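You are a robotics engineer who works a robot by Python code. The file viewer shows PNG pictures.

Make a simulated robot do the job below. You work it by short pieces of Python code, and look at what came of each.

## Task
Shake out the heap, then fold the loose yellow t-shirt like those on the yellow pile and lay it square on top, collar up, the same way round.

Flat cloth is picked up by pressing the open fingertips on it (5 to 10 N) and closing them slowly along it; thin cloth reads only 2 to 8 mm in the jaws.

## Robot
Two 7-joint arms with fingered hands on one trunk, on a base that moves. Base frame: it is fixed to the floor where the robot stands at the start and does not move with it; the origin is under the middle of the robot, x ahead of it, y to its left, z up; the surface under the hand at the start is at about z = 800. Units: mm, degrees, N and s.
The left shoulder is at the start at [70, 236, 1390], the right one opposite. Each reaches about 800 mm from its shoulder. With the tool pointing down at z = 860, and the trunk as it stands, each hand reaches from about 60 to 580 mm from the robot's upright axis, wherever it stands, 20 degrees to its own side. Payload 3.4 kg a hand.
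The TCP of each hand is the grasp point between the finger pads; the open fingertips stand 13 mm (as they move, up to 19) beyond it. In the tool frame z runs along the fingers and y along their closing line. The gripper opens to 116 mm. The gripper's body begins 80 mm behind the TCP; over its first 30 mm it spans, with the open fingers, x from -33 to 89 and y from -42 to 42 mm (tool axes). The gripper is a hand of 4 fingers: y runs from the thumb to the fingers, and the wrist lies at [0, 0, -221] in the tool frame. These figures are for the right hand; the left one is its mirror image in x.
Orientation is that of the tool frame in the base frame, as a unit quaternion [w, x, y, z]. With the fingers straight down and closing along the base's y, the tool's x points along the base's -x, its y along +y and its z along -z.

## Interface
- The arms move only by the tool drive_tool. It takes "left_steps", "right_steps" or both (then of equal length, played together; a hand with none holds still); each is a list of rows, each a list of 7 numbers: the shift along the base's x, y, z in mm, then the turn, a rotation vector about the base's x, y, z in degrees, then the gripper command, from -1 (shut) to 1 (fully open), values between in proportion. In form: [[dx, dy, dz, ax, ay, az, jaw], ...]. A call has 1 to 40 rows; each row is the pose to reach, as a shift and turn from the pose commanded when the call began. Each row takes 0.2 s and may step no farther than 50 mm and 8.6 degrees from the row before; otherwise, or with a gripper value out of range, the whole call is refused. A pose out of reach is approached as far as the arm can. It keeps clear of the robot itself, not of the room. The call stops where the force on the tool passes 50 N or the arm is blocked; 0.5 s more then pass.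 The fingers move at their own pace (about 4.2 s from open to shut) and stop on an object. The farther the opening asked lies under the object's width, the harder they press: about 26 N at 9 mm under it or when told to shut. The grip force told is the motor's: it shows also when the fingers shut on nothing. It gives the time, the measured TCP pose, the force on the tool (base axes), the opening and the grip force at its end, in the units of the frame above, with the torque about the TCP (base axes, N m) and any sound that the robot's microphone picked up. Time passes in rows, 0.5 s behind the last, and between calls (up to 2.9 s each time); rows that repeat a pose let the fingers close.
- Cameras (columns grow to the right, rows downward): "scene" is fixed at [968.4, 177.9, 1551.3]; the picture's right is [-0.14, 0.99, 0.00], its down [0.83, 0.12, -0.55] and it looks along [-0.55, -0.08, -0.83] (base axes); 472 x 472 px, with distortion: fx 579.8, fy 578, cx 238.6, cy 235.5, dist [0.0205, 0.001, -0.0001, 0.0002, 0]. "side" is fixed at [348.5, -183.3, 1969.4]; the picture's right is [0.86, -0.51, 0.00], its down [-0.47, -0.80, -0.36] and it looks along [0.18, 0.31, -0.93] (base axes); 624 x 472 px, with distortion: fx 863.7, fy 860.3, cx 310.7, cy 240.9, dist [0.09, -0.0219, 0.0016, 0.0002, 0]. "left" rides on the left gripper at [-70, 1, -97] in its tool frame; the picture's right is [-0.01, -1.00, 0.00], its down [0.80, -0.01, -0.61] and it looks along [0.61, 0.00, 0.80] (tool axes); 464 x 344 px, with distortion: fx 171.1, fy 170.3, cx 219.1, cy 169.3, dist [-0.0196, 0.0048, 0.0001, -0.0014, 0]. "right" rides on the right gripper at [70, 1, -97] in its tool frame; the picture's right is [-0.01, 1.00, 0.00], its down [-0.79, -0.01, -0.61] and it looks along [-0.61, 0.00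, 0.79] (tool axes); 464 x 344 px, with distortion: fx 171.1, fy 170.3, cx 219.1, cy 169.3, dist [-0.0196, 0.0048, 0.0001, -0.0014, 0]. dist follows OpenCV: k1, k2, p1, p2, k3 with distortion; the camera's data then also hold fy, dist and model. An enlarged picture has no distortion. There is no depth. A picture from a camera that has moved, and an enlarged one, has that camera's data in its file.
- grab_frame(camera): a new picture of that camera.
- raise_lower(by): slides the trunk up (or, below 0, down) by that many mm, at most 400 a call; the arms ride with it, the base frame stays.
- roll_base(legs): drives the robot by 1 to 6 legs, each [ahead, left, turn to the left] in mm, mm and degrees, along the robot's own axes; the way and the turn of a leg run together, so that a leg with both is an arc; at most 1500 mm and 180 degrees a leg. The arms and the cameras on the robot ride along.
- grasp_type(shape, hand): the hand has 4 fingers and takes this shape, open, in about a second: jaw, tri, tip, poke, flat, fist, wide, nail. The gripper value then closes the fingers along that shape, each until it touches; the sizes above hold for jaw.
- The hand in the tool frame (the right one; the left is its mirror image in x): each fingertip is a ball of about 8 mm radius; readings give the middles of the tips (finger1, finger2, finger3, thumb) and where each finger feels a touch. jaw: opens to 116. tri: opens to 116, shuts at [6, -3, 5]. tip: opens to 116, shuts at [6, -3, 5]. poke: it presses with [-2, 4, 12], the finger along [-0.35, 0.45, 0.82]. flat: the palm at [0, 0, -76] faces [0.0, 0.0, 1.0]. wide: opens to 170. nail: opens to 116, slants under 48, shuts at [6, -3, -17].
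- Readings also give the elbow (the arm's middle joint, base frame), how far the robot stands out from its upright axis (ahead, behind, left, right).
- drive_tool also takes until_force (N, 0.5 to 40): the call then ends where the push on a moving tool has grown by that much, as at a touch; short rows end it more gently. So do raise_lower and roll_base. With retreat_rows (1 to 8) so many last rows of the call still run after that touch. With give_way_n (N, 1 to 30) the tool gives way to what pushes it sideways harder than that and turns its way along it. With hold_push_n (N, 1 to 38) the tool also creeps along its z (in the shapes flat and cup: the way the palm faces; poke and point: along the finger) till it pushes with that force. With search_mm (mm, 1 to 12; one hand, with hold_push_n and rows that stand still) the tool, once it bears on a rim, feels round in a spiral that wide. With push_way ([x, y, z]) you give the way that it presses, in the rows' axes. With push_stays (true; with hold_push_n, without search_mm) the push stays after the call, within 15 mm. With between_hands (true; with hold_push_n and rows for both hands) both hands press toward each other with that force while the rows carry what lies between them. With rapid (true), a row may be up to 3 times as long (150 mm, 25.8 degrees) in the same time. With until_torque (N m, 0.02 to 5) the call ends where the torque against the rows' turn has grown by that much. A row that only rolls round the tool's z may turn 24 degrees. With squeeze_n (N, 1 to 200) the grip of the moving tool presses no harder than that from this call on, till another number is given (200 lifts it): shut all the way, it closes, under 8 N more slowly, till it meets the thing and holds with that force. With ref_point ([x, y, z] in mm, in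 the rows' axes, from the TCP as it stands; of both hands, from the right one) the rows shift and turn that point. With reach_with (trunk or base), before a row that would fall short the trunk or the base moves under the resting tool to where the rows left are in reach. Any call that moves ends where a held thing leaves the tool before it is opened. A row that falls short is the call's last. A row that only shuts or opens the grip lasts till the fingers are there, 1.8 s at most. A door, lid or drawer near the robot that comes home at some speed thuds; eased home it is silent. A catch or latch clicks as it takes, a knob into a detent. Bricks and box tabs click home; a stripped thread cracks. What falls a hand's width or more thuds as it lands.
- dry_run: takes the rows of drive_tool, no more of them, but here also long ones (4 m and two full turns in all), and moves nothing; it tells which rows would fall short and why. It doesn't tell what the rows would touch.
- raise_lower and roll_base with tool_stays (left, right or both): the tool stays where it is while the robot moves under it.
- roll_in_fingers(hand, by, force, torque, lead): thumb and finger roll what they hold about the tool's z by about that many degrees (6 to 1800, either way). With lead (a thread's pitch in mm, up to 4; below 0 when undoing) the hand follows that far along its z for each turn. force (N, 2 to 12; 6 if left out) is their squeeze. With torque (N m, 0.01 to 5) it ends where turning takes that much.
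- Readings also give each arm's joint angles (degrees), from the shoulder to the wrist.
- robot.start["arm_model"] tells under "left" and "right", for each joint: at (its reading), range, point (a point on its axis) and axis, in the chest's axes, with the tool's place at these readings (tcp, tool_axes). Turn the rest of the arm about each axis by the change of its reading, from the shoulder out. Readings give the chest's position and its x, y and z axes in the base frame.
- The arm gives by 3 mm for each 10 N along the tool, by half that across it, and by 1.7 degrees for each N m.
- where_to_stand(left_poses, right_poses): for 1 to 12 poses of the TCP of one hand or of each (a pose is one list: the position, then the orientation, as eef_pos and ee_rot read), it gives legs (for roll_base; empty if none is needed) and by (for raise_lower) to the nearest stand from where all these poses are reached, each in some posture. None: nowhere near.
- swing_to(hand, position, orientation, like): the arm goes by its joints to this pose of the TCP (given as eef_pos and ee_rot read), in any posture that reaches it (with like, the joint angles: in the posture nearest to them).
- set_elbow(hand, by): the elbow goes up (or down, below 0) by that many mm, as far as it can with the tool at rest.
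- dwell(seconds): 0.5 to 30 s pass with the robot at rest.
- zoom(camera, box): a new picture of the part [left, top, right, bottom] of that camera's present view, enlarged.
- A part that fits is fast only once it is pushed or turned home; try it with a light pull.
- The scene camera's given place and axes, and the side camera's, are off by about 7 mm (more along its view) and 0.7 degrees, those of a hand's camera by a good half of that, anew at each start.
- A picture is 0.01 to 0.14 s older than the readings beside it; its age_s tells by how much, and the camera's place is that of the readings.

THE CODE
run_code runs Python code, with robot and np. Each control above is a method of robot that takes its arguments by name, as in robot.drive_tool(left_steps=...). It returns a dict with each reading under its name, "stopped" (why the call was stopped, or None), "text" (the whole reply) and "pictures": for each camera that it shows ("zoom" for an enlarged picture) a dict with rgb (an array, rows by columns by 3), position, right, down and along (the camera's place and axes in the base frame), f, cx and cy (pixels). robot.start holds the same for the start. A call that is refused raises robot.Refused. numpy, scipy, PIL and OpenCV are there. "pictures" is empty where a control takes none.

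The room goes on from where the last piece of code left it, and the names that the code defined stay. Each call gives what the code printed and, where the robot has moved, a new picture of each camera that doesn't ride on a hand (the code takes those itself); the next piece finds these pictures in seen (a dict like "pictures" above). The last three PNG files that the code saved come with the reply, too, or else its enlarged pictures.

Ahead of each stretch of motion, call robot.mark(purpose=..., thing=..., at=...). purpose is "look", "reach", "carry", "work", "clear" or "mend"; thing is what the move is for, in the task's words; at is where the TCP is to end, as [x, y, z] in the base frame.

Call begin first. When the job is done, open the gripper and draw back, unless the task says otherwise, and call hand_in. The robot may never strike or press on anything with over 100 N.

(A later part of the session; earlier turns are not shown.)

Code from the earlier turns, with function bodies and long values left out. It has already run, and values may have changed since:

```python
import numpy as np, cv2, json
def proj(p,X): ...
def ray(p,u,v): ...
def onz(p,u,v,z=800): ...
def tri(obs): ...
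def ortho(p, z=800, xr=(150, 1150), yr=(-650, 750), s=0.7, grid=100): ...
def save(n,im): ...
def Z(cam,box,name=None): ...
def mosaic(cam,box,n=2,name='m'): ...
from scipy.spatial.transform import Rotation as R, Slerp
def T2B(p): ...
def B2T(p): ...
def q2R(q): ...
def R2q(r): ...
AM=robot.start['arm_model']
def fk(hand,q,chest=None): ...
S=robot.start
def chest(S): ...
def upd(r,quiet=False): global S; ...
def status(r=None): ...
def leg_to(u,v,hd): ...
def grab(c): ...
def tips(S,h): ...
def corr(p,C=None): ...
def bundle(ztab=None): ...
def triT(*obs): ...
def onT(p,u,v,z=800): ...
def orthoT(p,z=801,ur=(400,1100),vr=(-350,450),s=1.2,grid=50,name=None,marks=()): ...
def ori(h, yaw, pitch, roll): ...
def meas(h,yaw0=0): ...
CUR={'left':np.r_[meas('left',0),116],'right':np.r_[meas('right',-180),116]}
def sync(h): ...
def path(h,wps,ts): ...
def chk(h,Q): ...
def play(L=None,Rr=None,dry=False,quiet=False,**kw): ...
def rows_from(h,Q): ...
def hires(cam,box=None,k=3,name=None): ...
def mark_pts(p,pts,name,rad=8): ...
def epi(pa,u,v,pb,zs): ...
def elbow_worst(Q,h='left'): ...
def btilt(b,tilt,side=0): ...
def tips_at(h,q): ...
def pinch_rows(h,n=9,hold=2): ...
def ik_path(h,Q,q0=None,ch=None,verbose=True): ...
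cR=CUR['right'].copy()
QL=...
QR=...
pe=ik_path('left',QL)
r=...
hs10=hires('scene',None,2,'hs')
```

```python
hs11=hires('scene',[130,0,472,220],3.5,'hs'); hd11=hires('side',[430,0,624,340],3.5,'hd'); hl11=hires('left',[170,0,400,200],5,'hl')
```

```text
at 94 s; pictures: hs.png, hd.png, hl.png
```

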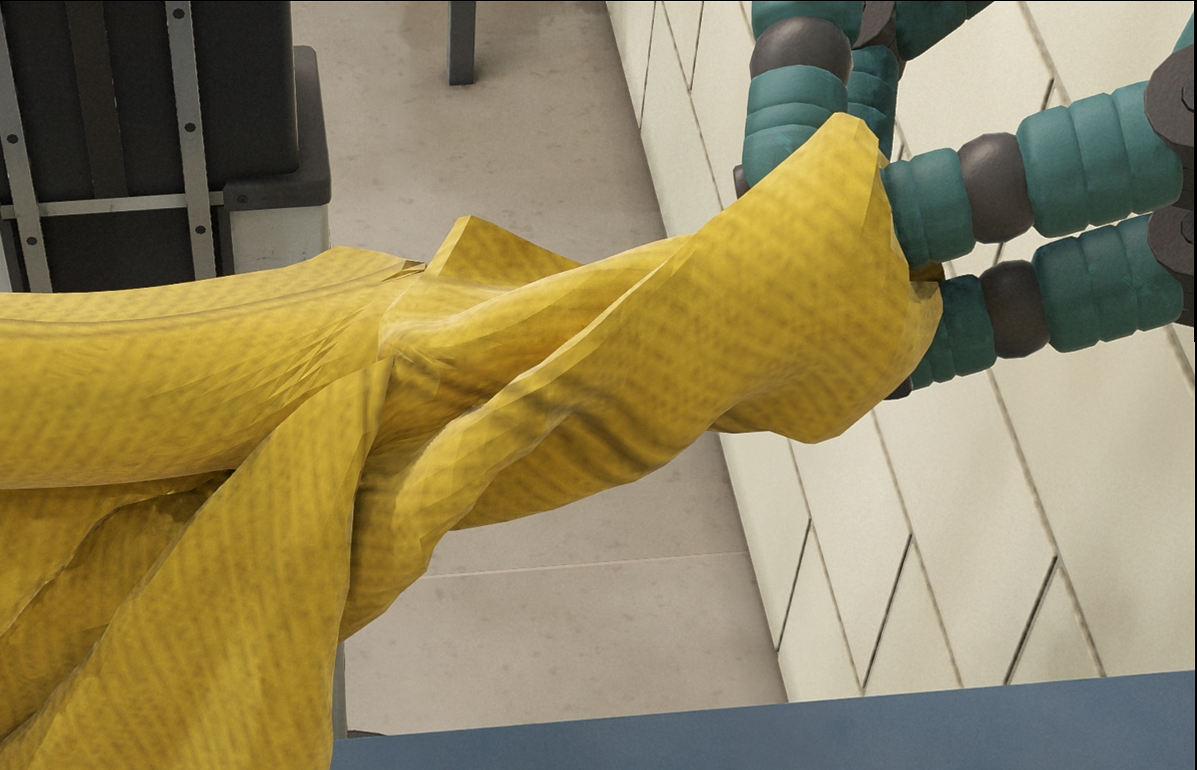

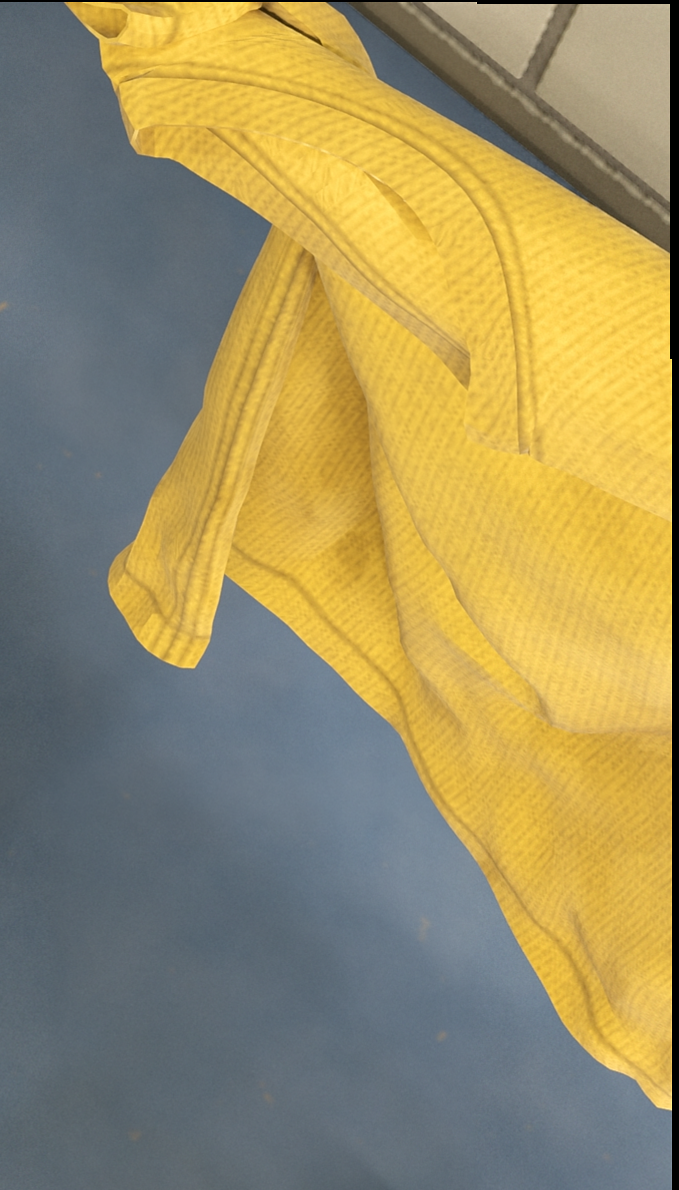

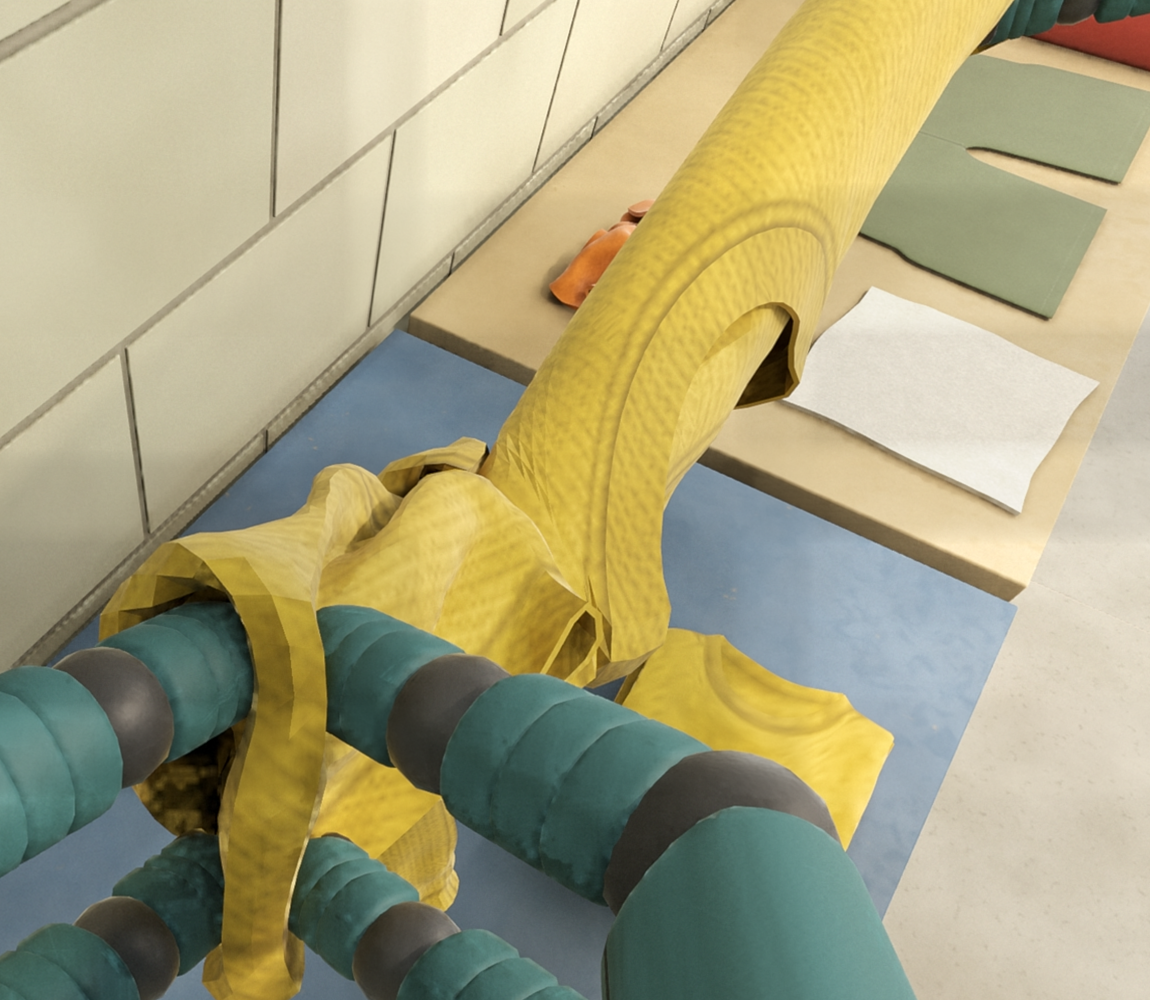

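```python
print(triT((hd11,195,665),(hs10,440,625)),triT((hd11,112,585),(hs10,436,700)))
print(triT((hd11,400,735),(hs10,215,762)))
print('collar side',triT((hd11,135,150),(hl11,665,640)),triT((hd11,470,430),(hl11,795,390)))
ch=chest(S); ch2=(ch[0]-[0,0,80],ch[1])
def shifted(dz):
    global CUR
    for h in CUR: CUR[h]=CUR[h]+[0,0,dz,0,0,0,0]
shifted(-80)
QL=path('left',[np.r_[660,100,1265,btilt(-58,58),0],np.r_[780,125,1130,btilt(-48,60),0],np.r_[880,130,1020,btilt(-42,62),0],np.r_[905,125,900,btilt(-42,62),0]],[8,16,23,30])
QR=path('right',[np.r_[660,-250,1265,btilt(58,58),0],np.r_[780,-225,1130,btilt(52,60),0],np.r_[880,-220,1020,btilt(46,62),0],np.r_[905,-215,900,btilt(46,62),0]],[8,16,23,30])
a=ik_path('left',QL,ch=ch2); ik_path('right',QR,ch=ch2); print(a[::3,7:])
shifted(80)
```

```text
(array([ 733.5,  -70.4, 1023.2]), array([22.4, 22.4])) (array([753.6, -49.7, 990.4]), array([4.1, 4.1]))
(array([ 780.5, -159.3, 1002.7]), array([4.5, 4.5]))
collar side (array([ 702.8,  -32.1, 1302.3]), array([2., 2.])) (array([ 710.9, -140.9, 1288.3]), array([0.4, 0.4]))
left end q [ 34.7  17.3  -7.4  39.6  85.3 -48.7   3.8] elbow [ 479.2  201.4 1110.7] max elbow v 346 min elbow z 1099 err 0.4
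right end q [  43.1   20.8  -55.2   45.6  -62.9   26.  -169.3] elbow [ 499.1 -423.9 1128. ] max elbow v -424 min elbow z 1128 err 0.4
[[ 413.2  323.2 1154.1    0. ]
 [ 392.   336.9 1159.3    0. ]
 [ 371.8  345.1 1161.     0.2]
 [ 365.9  342.8 1155.3    0. ]
 [ 363.4  328.7 1136.1    0. ]
 [ 375.5  308.3 1118.5    0. ]
 [ 398.9  285.2 1107.7    0. ]
 [ 424.9  259.6 1102.5    0. ]
 [ 442.   236.8 1099.2    0. ]
 [ 467.7  209.8 1104.6    0. ]]
at 94 s; pictures: none, as the robot has not moved
```

```python
DZ=-120
ch2=(ch[0]+[0,0,DZ],ch[1]); shifted(DZ)
def mk():
    QL=path('left',[np.r_[650,100,1150,btilt(-54,58),0],np.r_[770,125,1010,btilt(-52,54),0],np.r_[900,130,870,btilt(-48,52),0]],[9,17,27])
    QR=path('right',[np.r_[650,-250,1150,btilt(54,58),0],np.r_[770,-220,1010,btilt(56,54),0],np.r_[900,-210,870,btilt(52,52),0]],[9,17,27])
    return QL,QR
QL,QR=mk()
a=ik_path('left',QL,ch=ch2); b=ik_path('right',QR,ch=ch2); print(np.c_[a[::2,7:],b[::2,:7]])
shifted(-DZ)
```

```text
left end q [ 39.8  20.5 -14.3  40.4  76.5 -55.8  14. ] elbow [ 493.5  212.5 1089.1] max elbow v 335 min elbow z 1062 err 0.4
right end q [  54.3   23.5  -72.5   46.8  -67.    30.6 -153.2] elbow [ 524.3 -432.7 1123.9] max elbow v -433 min elbow z 1124 err 0.3
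[[ 412.3  322.9 1113.1    0.    80.1   85.8  -72.1  121.3  -59.7   38.7
  -120.1]
 [ 391.9  330.2 1110.2    0.    79.8   88.2  -72.7  126.5  -63.    37.
  -116.1]
 [ 360.2  335.5 1103.4    0.    79.    90.9  -73.6  133.8  -69.3   34.8
  -109.1]
 [ 328.7  332.  1092.2    0.    77.6   92.4  -74.7  140.3  -78.    32.8
  -100.9]
 [ 307.9  325.2 1083.2    0.2   75.7   91.3  -76.3  143.1  -86.8   31.5
   -94.1]
 [ 304.5  322.  1079.9    0.    73.2   85.9  -78.9  139.8  -94.2   30.4
   -91.2]
 [ 317.1  320.3 1078.3    0.    70.4   77.3  -81.8  131.   -98.1   28.9
   -92.8]
 [ 341.   313.5 1074.3    0.    68.2   68.2  -84.   119.3  -96.6   27.1
   -99. ]
 [ 365.5  301.3 1068.8    0.    66.3   60.5  -85.2  108.1  -92.4   25.6
  -106.7]
 [ 389.5  285.5 1063.9    0.    64.    53.4  -85.4   97.   -87.5   24.3
  -114.8]
 [ 418.6  264.7 1062.4    0.1   60.6   45.   -83.5   83.2  -80.5   24.3
  -125.7]
 [ 450.2  241.9 1067.7    0.1   57.    35.9  -79.3   68.   -73.7   26.3
  -137.7]
 [ 479.4  221.8 1080.1    0.1   54.8   27.5  -74.7   53.7  -68.9   29.1
  -148.4]
 [ 493.5  212.5 1089.1    0.2   54.3   23.5  -72.5   46.8  -67.    30.6
  -153.2]]
at 94 s; pictures: none, as the robot has not moved
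```

```python
robot.mark(purpose='work',thing='spread the t-shirt on the table to free its hem corners',at=T2B([900,-210,870]).tolist())
def lift(by,**kw):
    r=upd(robot.raise_lower(by=by,**kw),True)
    for h in CUR: sync(h)
    return r
lift(-120)
QL=path('left',[np.r_[665,98,1150,btilt(-54,58),0],np.r_[778,122,1010,btilt(-52,54),0],np.r_[900,130,865,btilt(-48,50),0]],[8,16,26])
QR=path('right',[np.r_[665,-252,1150,btilt(54,58),0],np.r_[778,-223,1010,btilt(56,54),0],np.r_[900,-210,865,btilt(52,50),0]],[8,16,26])
r=play(QL,QR)
hs12=hires('scene',None,2,'hs'); hd12=hires('side',[200,0,624,400],2.5,'hd')
```

```text
t 102.9 stopped None | base [256.1, -55.4, 13.1] T [ 242.  -111.1 1269.7]
left T [900.6 130.7 864.2] z [0.51, -0.57, -0.64] y [0.74, 0.67, -0.0] F [0.3, 1.0, 2.7] gap 7.1 gf 11.6 elbowT [ 491.9  214.8 1086. ] q [39.0, 20.7, -14.8, 42.4, 74.0, -56.0, 16.7]
right T [ 900.9 -210.2  864.8] z [0.47, 0.61, -0.64] y [0.79, -0.62, -0.0] F [-0.8, 2.3, -1.3] gap 12.1 gf 25.7 elbowT [ 527.7 -434.9 1130. ] q [56.0, 24.2, -76.6, 47.8, -66.7, 29.8, -150.4]
   left joints allow a turn about the tool's z of : [190.0, -160.0]
   right joints allow a turn about the tool's z of : [360.0, -20.0]
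["left joints allow a turn about the tool's z of: [190.0, -160.0]", "right joints allow a turn about the tool's z of: [360.0, -20.0]"]
at 103 s; pictures: scene, side, hs.png, hd.png
```

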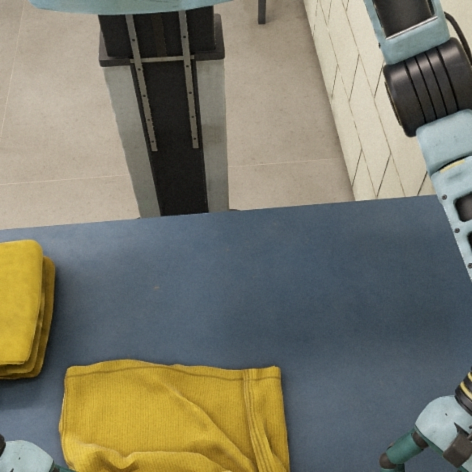

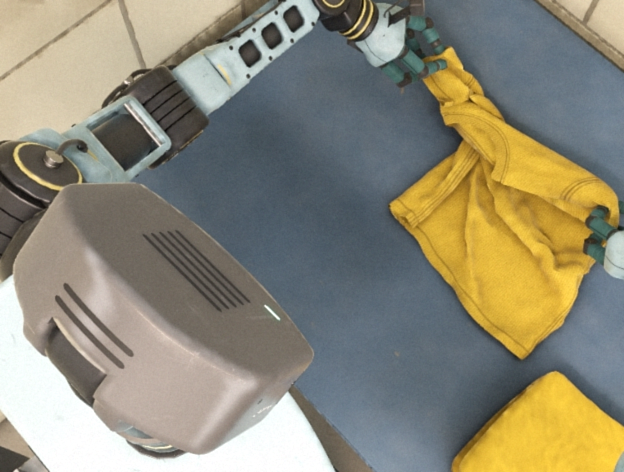

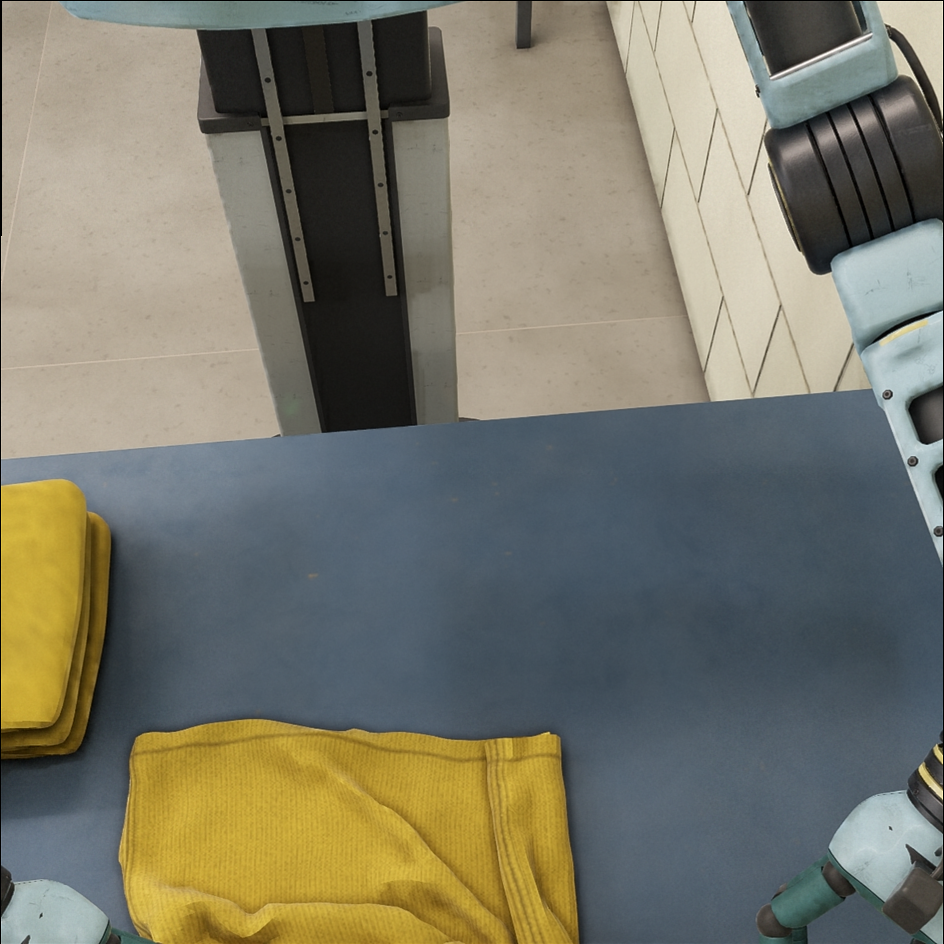

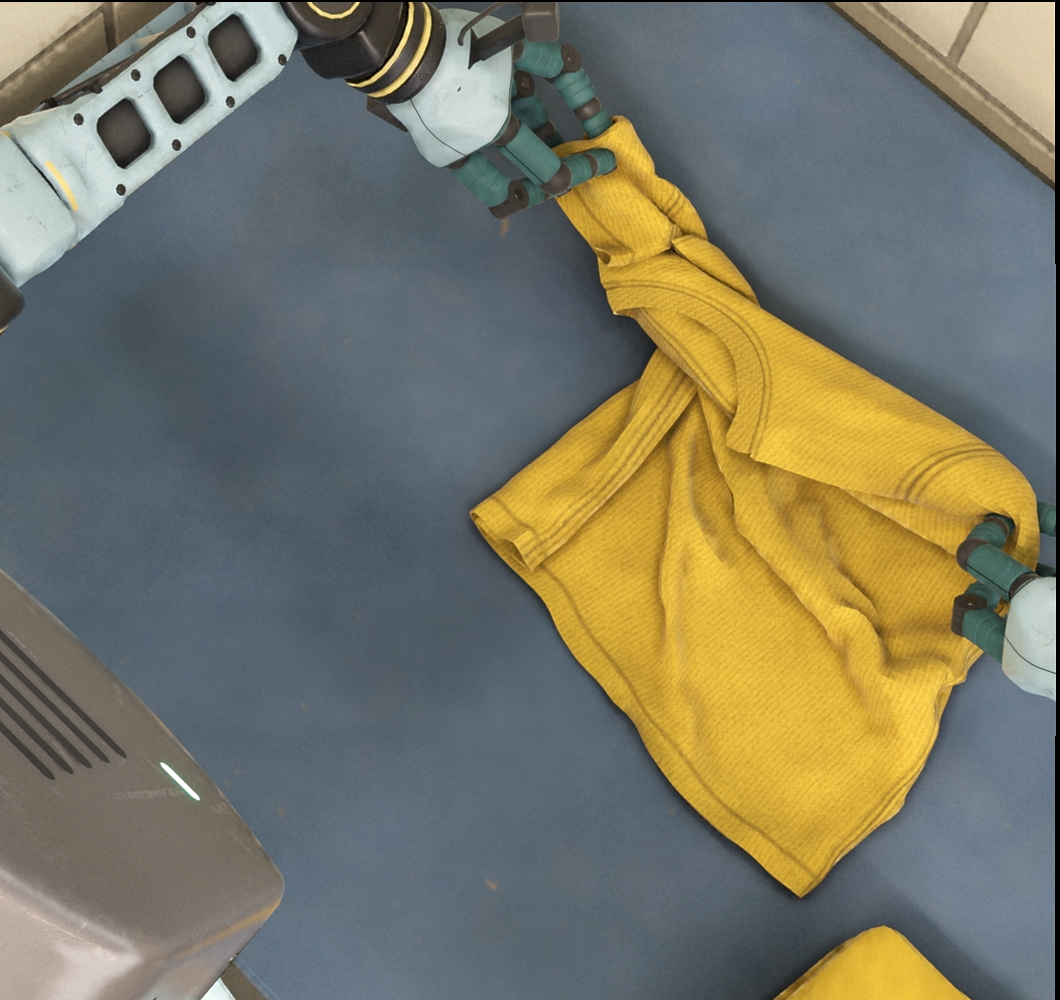

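```python
robot.mark(purpose='clear',thing='sleeves of the t-shirt',at=T2B([740,-290,960]).tolist())
QL=path('left',[np.r_[900,130,865,btilt(-48,50),42],np.r_[860,160,915,btilt(-48,44),56],np.r_[740,150,960,btilt(-30,18),56]],[8,13,21])
QR=path('right',[np.r_[900,-210,865,btilt(52,50),46],np.r_[860,-245,925,btilt(50,44),56],np.r_[740,-290,960,btilt(30,18),56]],[8,13,21])
ik_path('left',QL); ik_path('right',QR)
r=play(QL,QR)
hs13=hires('scene',[0,300,400,472],3,'hs'); hd13=hires('side',[340,0,624,400],3,'hd')
```

```text
left end q [ 22.6  43.1 -20.8 107.   50.7 -91.   88.4] elbow [ 412.2  303.4 1089.2] max elbow v 303 min elbow z 1080 err 0.3
right end q [  85.4   53.5 -102.1  108.1 -106.7   59.9  -60.7] elbow [ 492.5 -551.1 1248.5] max elbow v -431 min elbow z 1129 err 0.4
t 109.3 stopped None | base [256.1, -55.4, 13.1] T [ 240.8 -111.3 1269.2]
left T [740.  150.2 960.2] z [0.27, -0.16, -0.95] y [0.5, 0.87, 0.0] F [0.1, 0.7, 0.4] gap 55.3 gf 0.1 elbowT [ 409.8  303.6 1087. ] q [21.8, 42.8, -19.8, 107.8, 50.3, -91.5, 88.2]
right T [ 740.1 -289.8  960.8] z [0.27, 0.16, -0.95] y [0.5, -0.87, -0.0] F [-0.5, 0.8, -0.4] gap 55.1 gf 0.0 elbowT [ 490.3 -552.5 1250. ] q [86.0, 54.0, -102.6, 108.8, -106.6, 59.7, -60.5]
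   left joints allow a turn about the tool's z of : [270.0, -130.0]
   right joints allow a turn about the tool's z of : [240.0, -110.0]
["left joints allow a turn about the tool's z of: [270.0, -130.0]", "right joints allow a turn about the tool's z of: [240.0, -110.0]"]
at 109 s; pictures: scene, side, hs.png, hd.png
```

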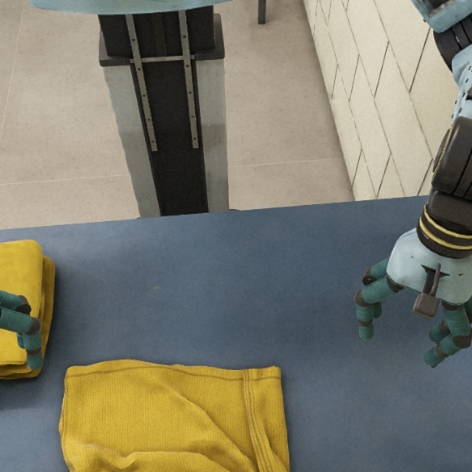

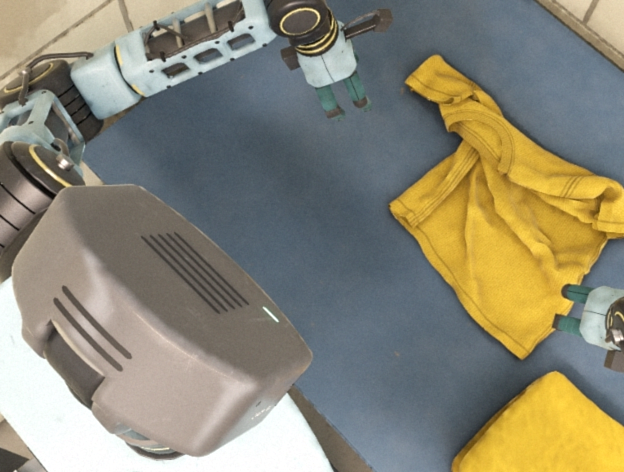

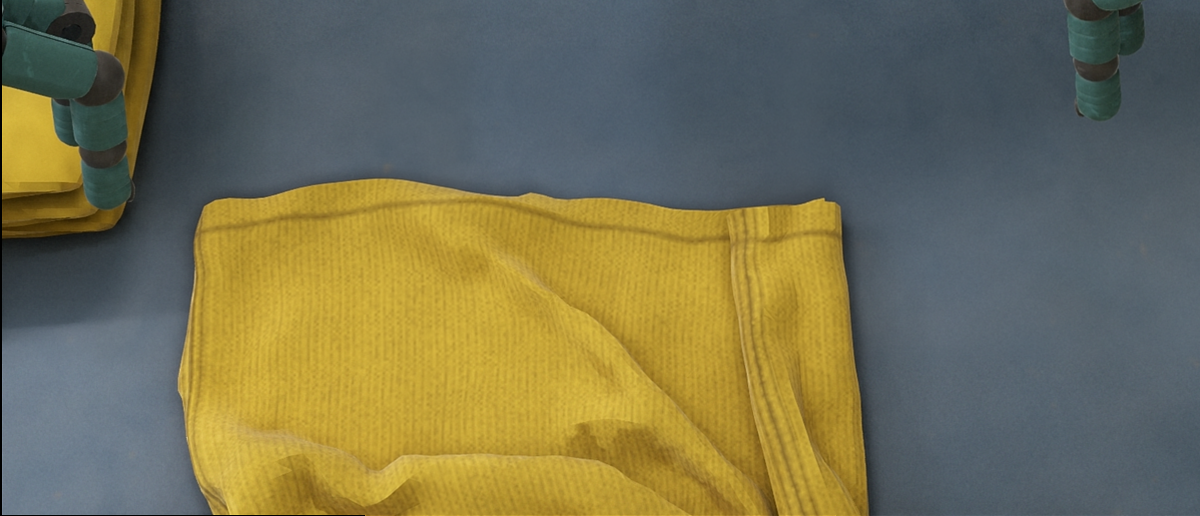

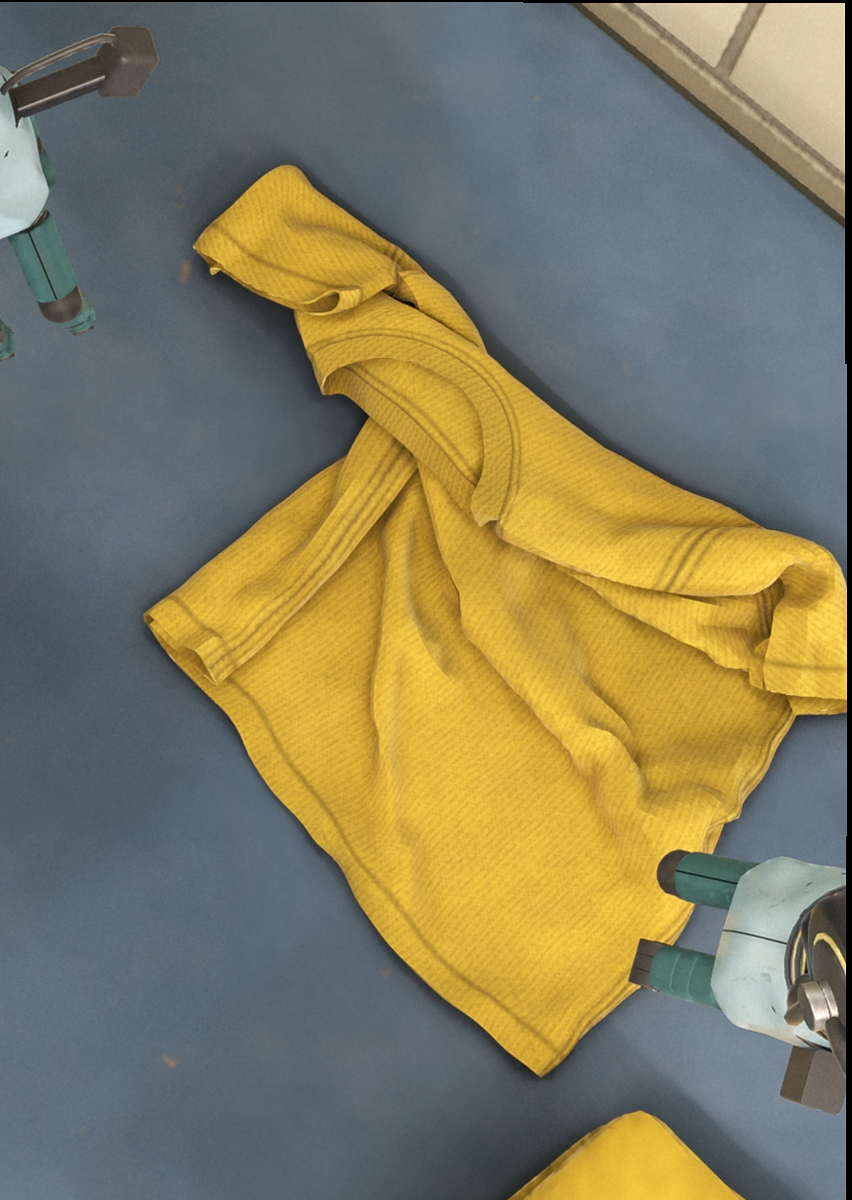

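```python
hl13=hires('left',None,2,'hl'); hs14=hires('scene',[215,350,305,472],6,'hs'); hd14=hires('side',[380,130,500,250],6,'hd')
```

```text
at 109 s; pictures: hl.png, hs.png, hd.png
```

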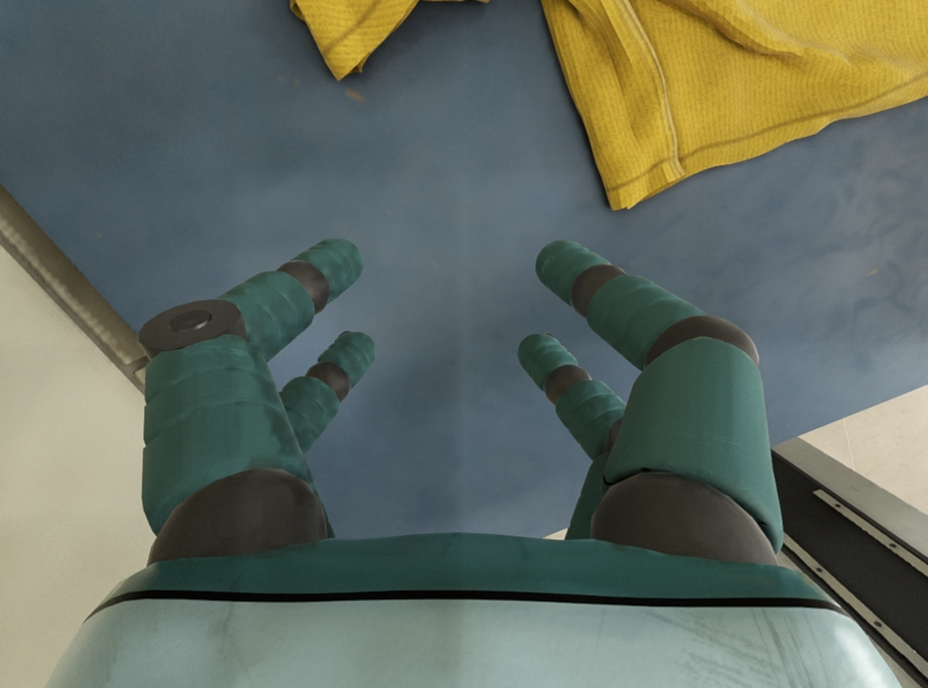

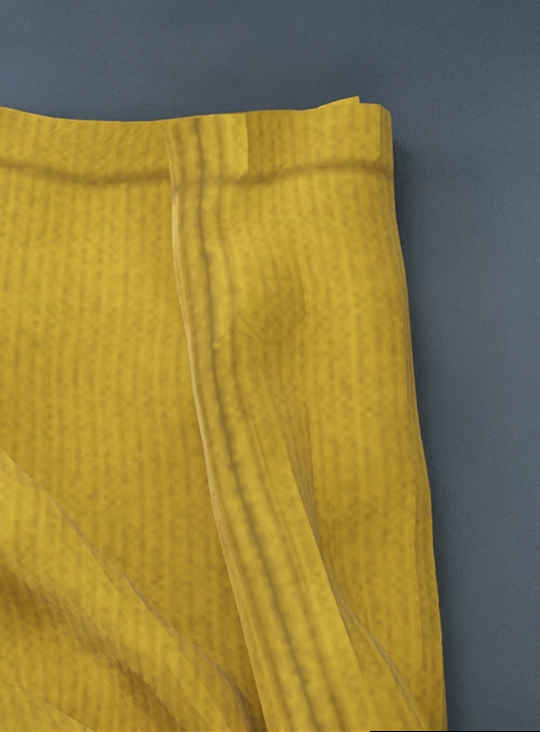

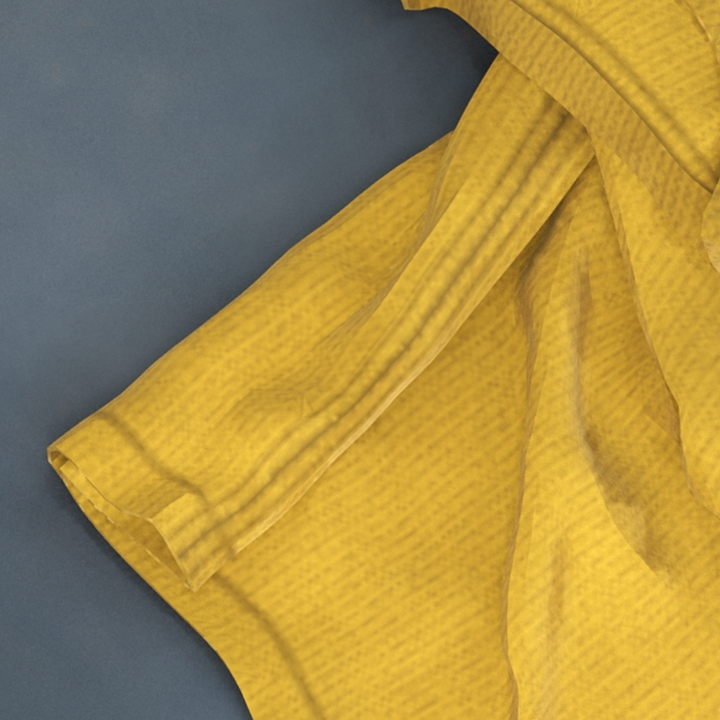

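```python
hl14=hires('left',[265,0,365,112],6,'hl')
print('fold corner',triT((hs14,390,112),(hd14,49,448),(hl13,612,209)))
print('seam end',triT((hs14,166,122),(hd14,192,590),(hl13,686,175)))
print('ridge end',triT((hs14,246,114),(hd14,150,520)))
print('right corner',triT((hs13,212,201),(hd13,542,1077)))
for q in [(235,555),(330,460),(430,355),(500,265)]:
    print(q,[(z,proj(corr(hs14),onz(corr(hd14),*q,z)).round().tolist()) for z in (810,820,830,840)],onT(hd14,*q,822))
save('o',orthoT(hd13,805,(650,1050),(-330,170),2,50))
```

```text
fold corner (array([715.2,  24.9, 808.7]), array([1.6, 0.5, 1.6]))
seam end (array([712.9, -25.2, 812.1]), array([0.6, 0.6, 0.4]))
ridge end (array([715.5,  -7.8, 820.7]), array([0.2, 0.2]))
right corner (array([ 686.2, -257.3,  810. ]), array([3., 3.]))
(235, 555) [(810, [168.0, 194.0]), (820, [157.0, 163.0]), (830, [146.0, 131.0]), (840, [135.0, 98.0])] [723.5 -28.3 822. ]
(330, 460) [(810, [192.0, 349.0]), (820, [180.0, 317.0]), (830, [169.0, 284.0]), (840, [158.0, 250.0])] [757.6 -26.5 822. ]
(430, 355) [(810, [223.0, 528.0]), (820, [211.0, 494.0]), (830, [200.0, 460.0]), (840, [188.0, 426.0])] [794.9 -23.7 822. ]
(500, 265) [(810, [263.0, 676.0]), (820, [251.0, 642.0]), (830, [239.0, 607.0]), (840, [227.0, 572.0])] [824.6 -18.6 822. ]
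at 109 s; pictures: hl.png, o.png
```

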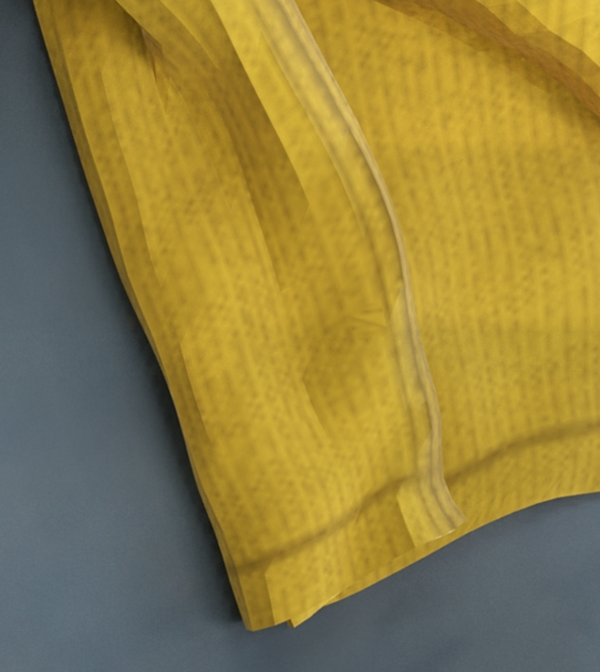

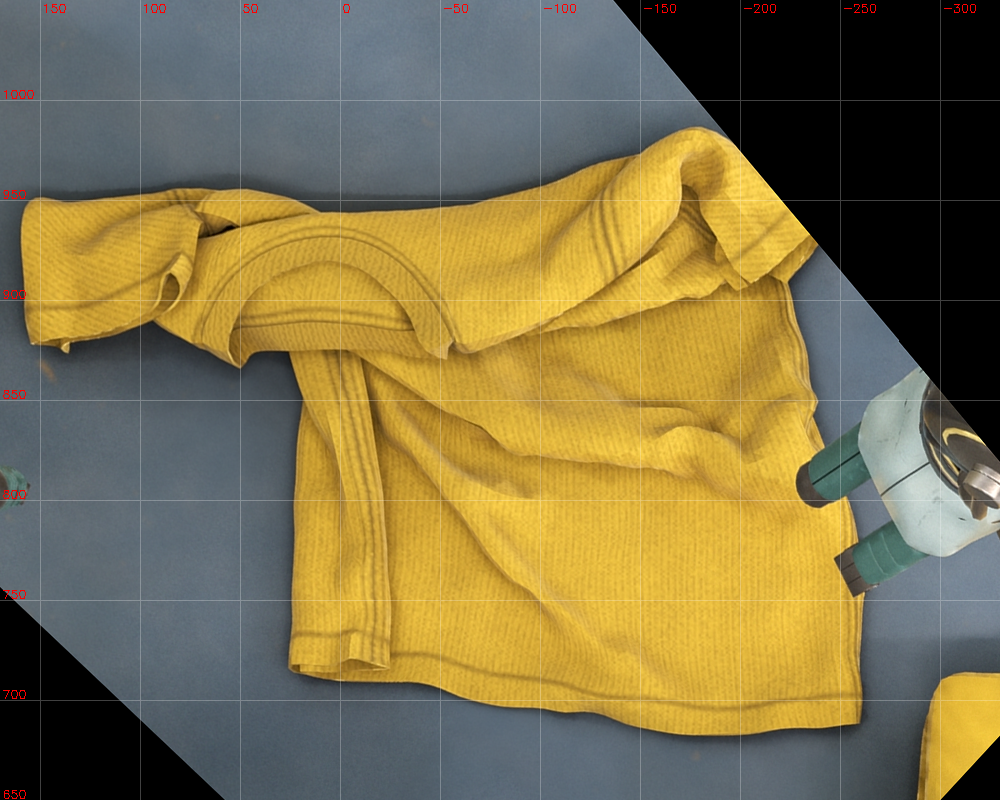

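```python
gR=np.r_[712,-231,812,btilt(-90,0,0),52]; gL=np.r_[750,-62,821,btilt(-90,12,0),50]
print(tips_at('right',gR),tips_at('left',gL))
QR=path('right',[np.r_[720,-245,925,btilt(-45,4),52],np.r_[712,-232,870,btilt(-86,0),52],gR+[0,0,12,0,0,0,0]],[12,19,24])
QL=path('left',[np.r_[748,20,920,btilt(-65,14),50],np.r_[750,-55,870,btilt(-88,12),50],gL+[0,0,14,0,0,0,0]],[12,19,24])
ik_path('left',QL); ik_path('right',QR); play(QL,QR,dry=True);
```

```text
[[ 678. -250.  808.]
 [ 678. -212.  808.]
 [ 746. -212.  808.]
 [ 746. -250.  808.]] [[783.  -44.2 813.1]
 [783.  -81.4 821. ]
 [717.  -81.4 821. ]
 [717.  -44.2 813.1]]
left end q [ 41.9  12.1 -51.7  67.   47.9 -81.6  37.9] elbow [ 502.1  159.3 1078.9] max elbow v 300 min elbow z 1079 err 0.4
right end q [  68.3   27.9 -100.4   80.7 -106.9   67.3   58. ] elbow [ 542.1 -451.2 1170.1] max elbow v -451 min elbow z 1170 err 0.2
left max step (np.float64(15.3), np.float64(4.2))
right max step (np.float64(12.1), np.float64(8.5))
every row is in reach
left fingertips at the last pose, as now bent (base frame): [[784.0, 98.0, 833.0], [775.0, 134.0, 826.0], [707.0, 118.0, 825.0], [714.0, 81.0, 833.0]]
right fingertips at the last pose, as now bent (base frame): [[715.0, -91.0, 819.0], [706.0, -54.0, 819.0], [776.0, -38.0, 819.0], [785.0, -75.0, 819.0]]
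at 109 s; pictures: scene, side
```

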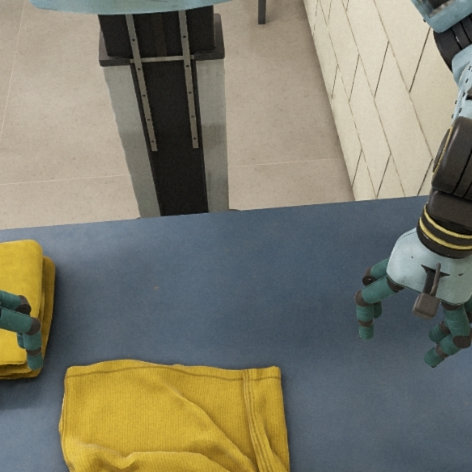

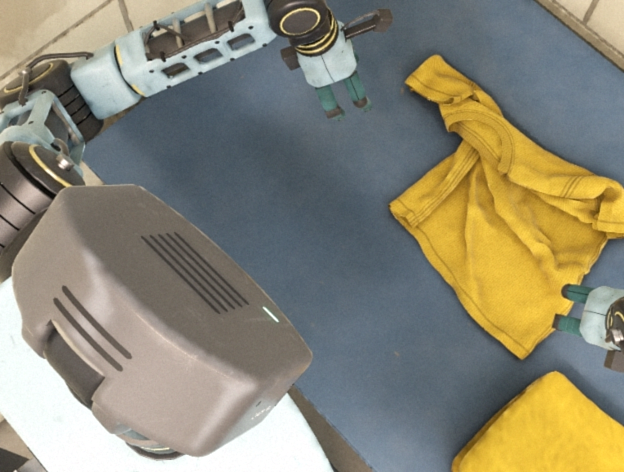

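```python
robot.mark(purpose='reach',thing='hem corners of the t-shirt',at=T2B(gR[:3]).tolist())
QR=path('right',[np.r_[720,-245,925,btilt(-45,4),52],np.r_[712,-232,870,btilt(-86,0),52],gR+[0,0,10,0,0,0,0]],[13,20,25])
QL=path('left',[np.r_[748,20,920,btilt(-65,14),50],np.r_[750,-55,870,btilt(-88,12),50],gL+[0,0,8,0,0,0,0]],[13,20,25])
play(QL,QR,quiet=True)
r=play(path('left',[gL],[5]),path('right',[gR+[0,0,0.3,0,0,0,0]],[5]))
print([B2T(x) for x in tips(S,'left')],[B2T(x) for x in tips(S,'right')])
hl7=hires('left',None,2,'hl')
```

```text
["left joints allow a turn about the tool's z of: [220.0, -150.0]", "right joints allow a turn about the tool's z of: [120.0, -230.0]"]
t 116.8 stopped None | base [256.1, -55.4, 13.1] T [ 240.3 -111.7 1269. ]
left T [750.5 -61.6 820.9] z [0.0, -0.21, -0.98] y [1.0, 0.0, 0.0] F [-0.3, 0.3, 1.4] gap 50.0 gf 0.0 elbowT [ 499.1  156.8 1074. ] q [40.7, 11.3, -51.1, 65.5, 46.5, -80.2, 36.9]
right T [ 712.4 -230.4  814.3] z [0.0, -0.0, -1.0] y [-1.0, -0.0, -0.0] F [-1.1, -1.3, 5.7] gap 52.4 gf 0.0 elbowT [ 542.  -448.4 1167. ] q [67.7, 27.4, -101.1, 80.1, -107.8, 66.4, 58.3]
   left joints allow a turn about the tool's z of : [210.0, -150.0]
   right joints allow a turn about the tool's z of : [120.0, -230.0]
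["left joints allow a turn about the tool's z of: [210.0, -150.0]", "right joints allow a turn about the tool's z of: [120.0, -230.0]"]
[array([784.1, -80.4, 820.1]), array([783.3, -43.8, 812.2]), array([717. , -44.2, 811.9]), array([716.9, -82. , 819.5])] [array([ 679.1, -249.1,  809.9]), array([ 678.1, -211.3,  808.5]), array([ 745.1, -211.3,  809.8]), array([ 746.5, -249.1,  811. ])]
at 117 s; pictures: scene, side, hl.png
```

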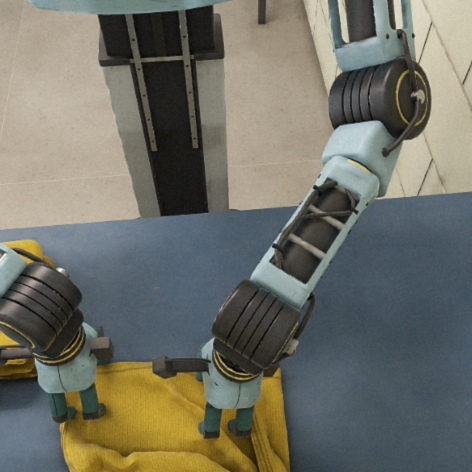

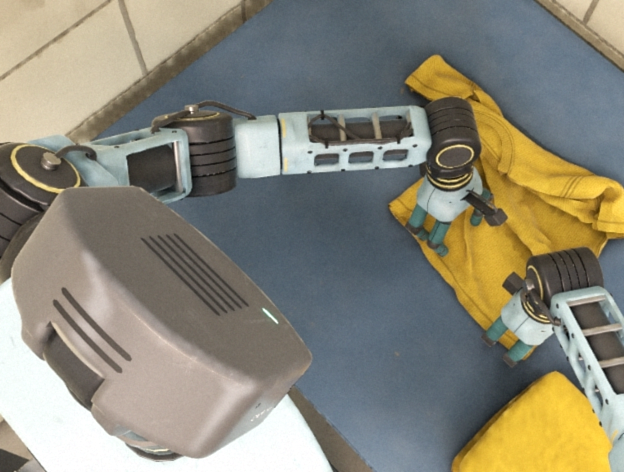

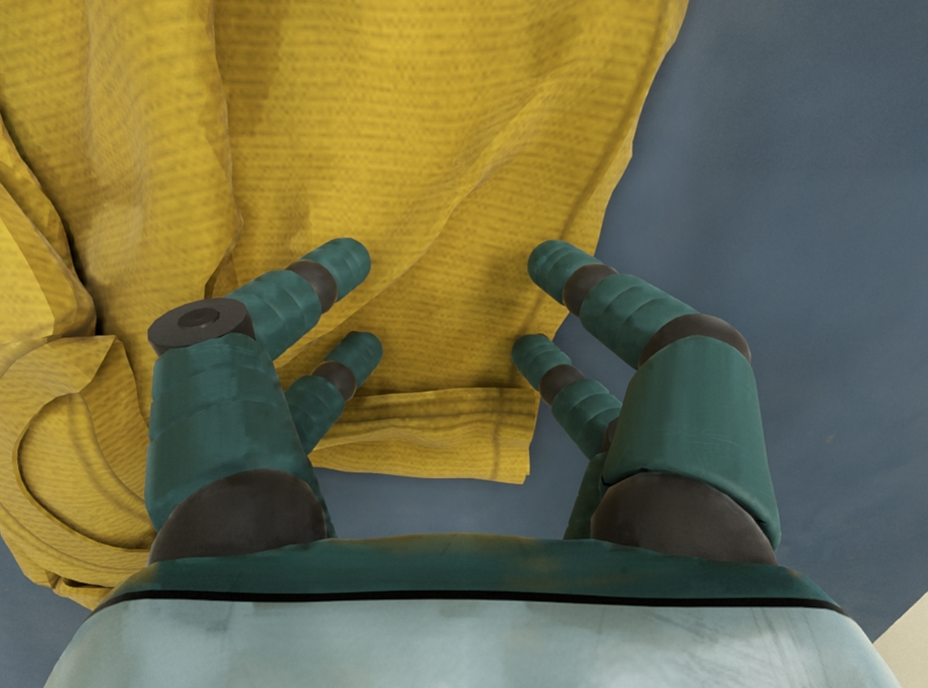

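```python
robot.mark(purpose='work',thing='brush the turned-over hem corner flat',at=T2B([762,80,845]).tolist())
o=btilt(-90,12,0)
QL=path('left',[np.r_[758,-35,821,o,50],np.r_[764,30,821.5,o,50],np.r_[766,80,823,o,50],np.r_[762,84,850,o,52]],[4,10,15,19])
r=play(QL,None)
hl7=hires('left',None,2,'hl'); hd15=hires('side',[340,100,540,290],4,'hd'); hs15=hires('scene',[180,340,400,472],4,'hs')
```

```text
t 121.2 stopped None | base [256.1, -55.4, 13.1] T [ 240.5 -110.9 1269.7]
left T [761.9  84.9 849.3] z [0.0, -0.21, -0.98] y [1.0, 0.0, 0.0] F [0.0, 0.4, 0.4] gap 51.2 gf 0.0 elbowT [ 477.1  243.9 1090. ] q [38.5, 30.0, -43.4, 74.2, 56.1, -84.3, 25.4]
right T [ 712.5 -229.7  814.5] z [0.01, -0.01, -1.0] y [-1.0, -0.01, -0.0] F [0.0, 0.1, 6.6] gap 52.5 gf 0.0 elbowT [ 542.  -448.4 1167. ] q [67.6, 27.4, -101.1, 80.2, -107.9, 66.2, 58.4]
   left joints allow a turn about the tool's z of : [200.0, -180.0]
["left joints allow a turn about the tool's z of: [200.0, -180.0]"]
at 121 s; pictures: scene, side, hl.png, hd.png, hs.png
```

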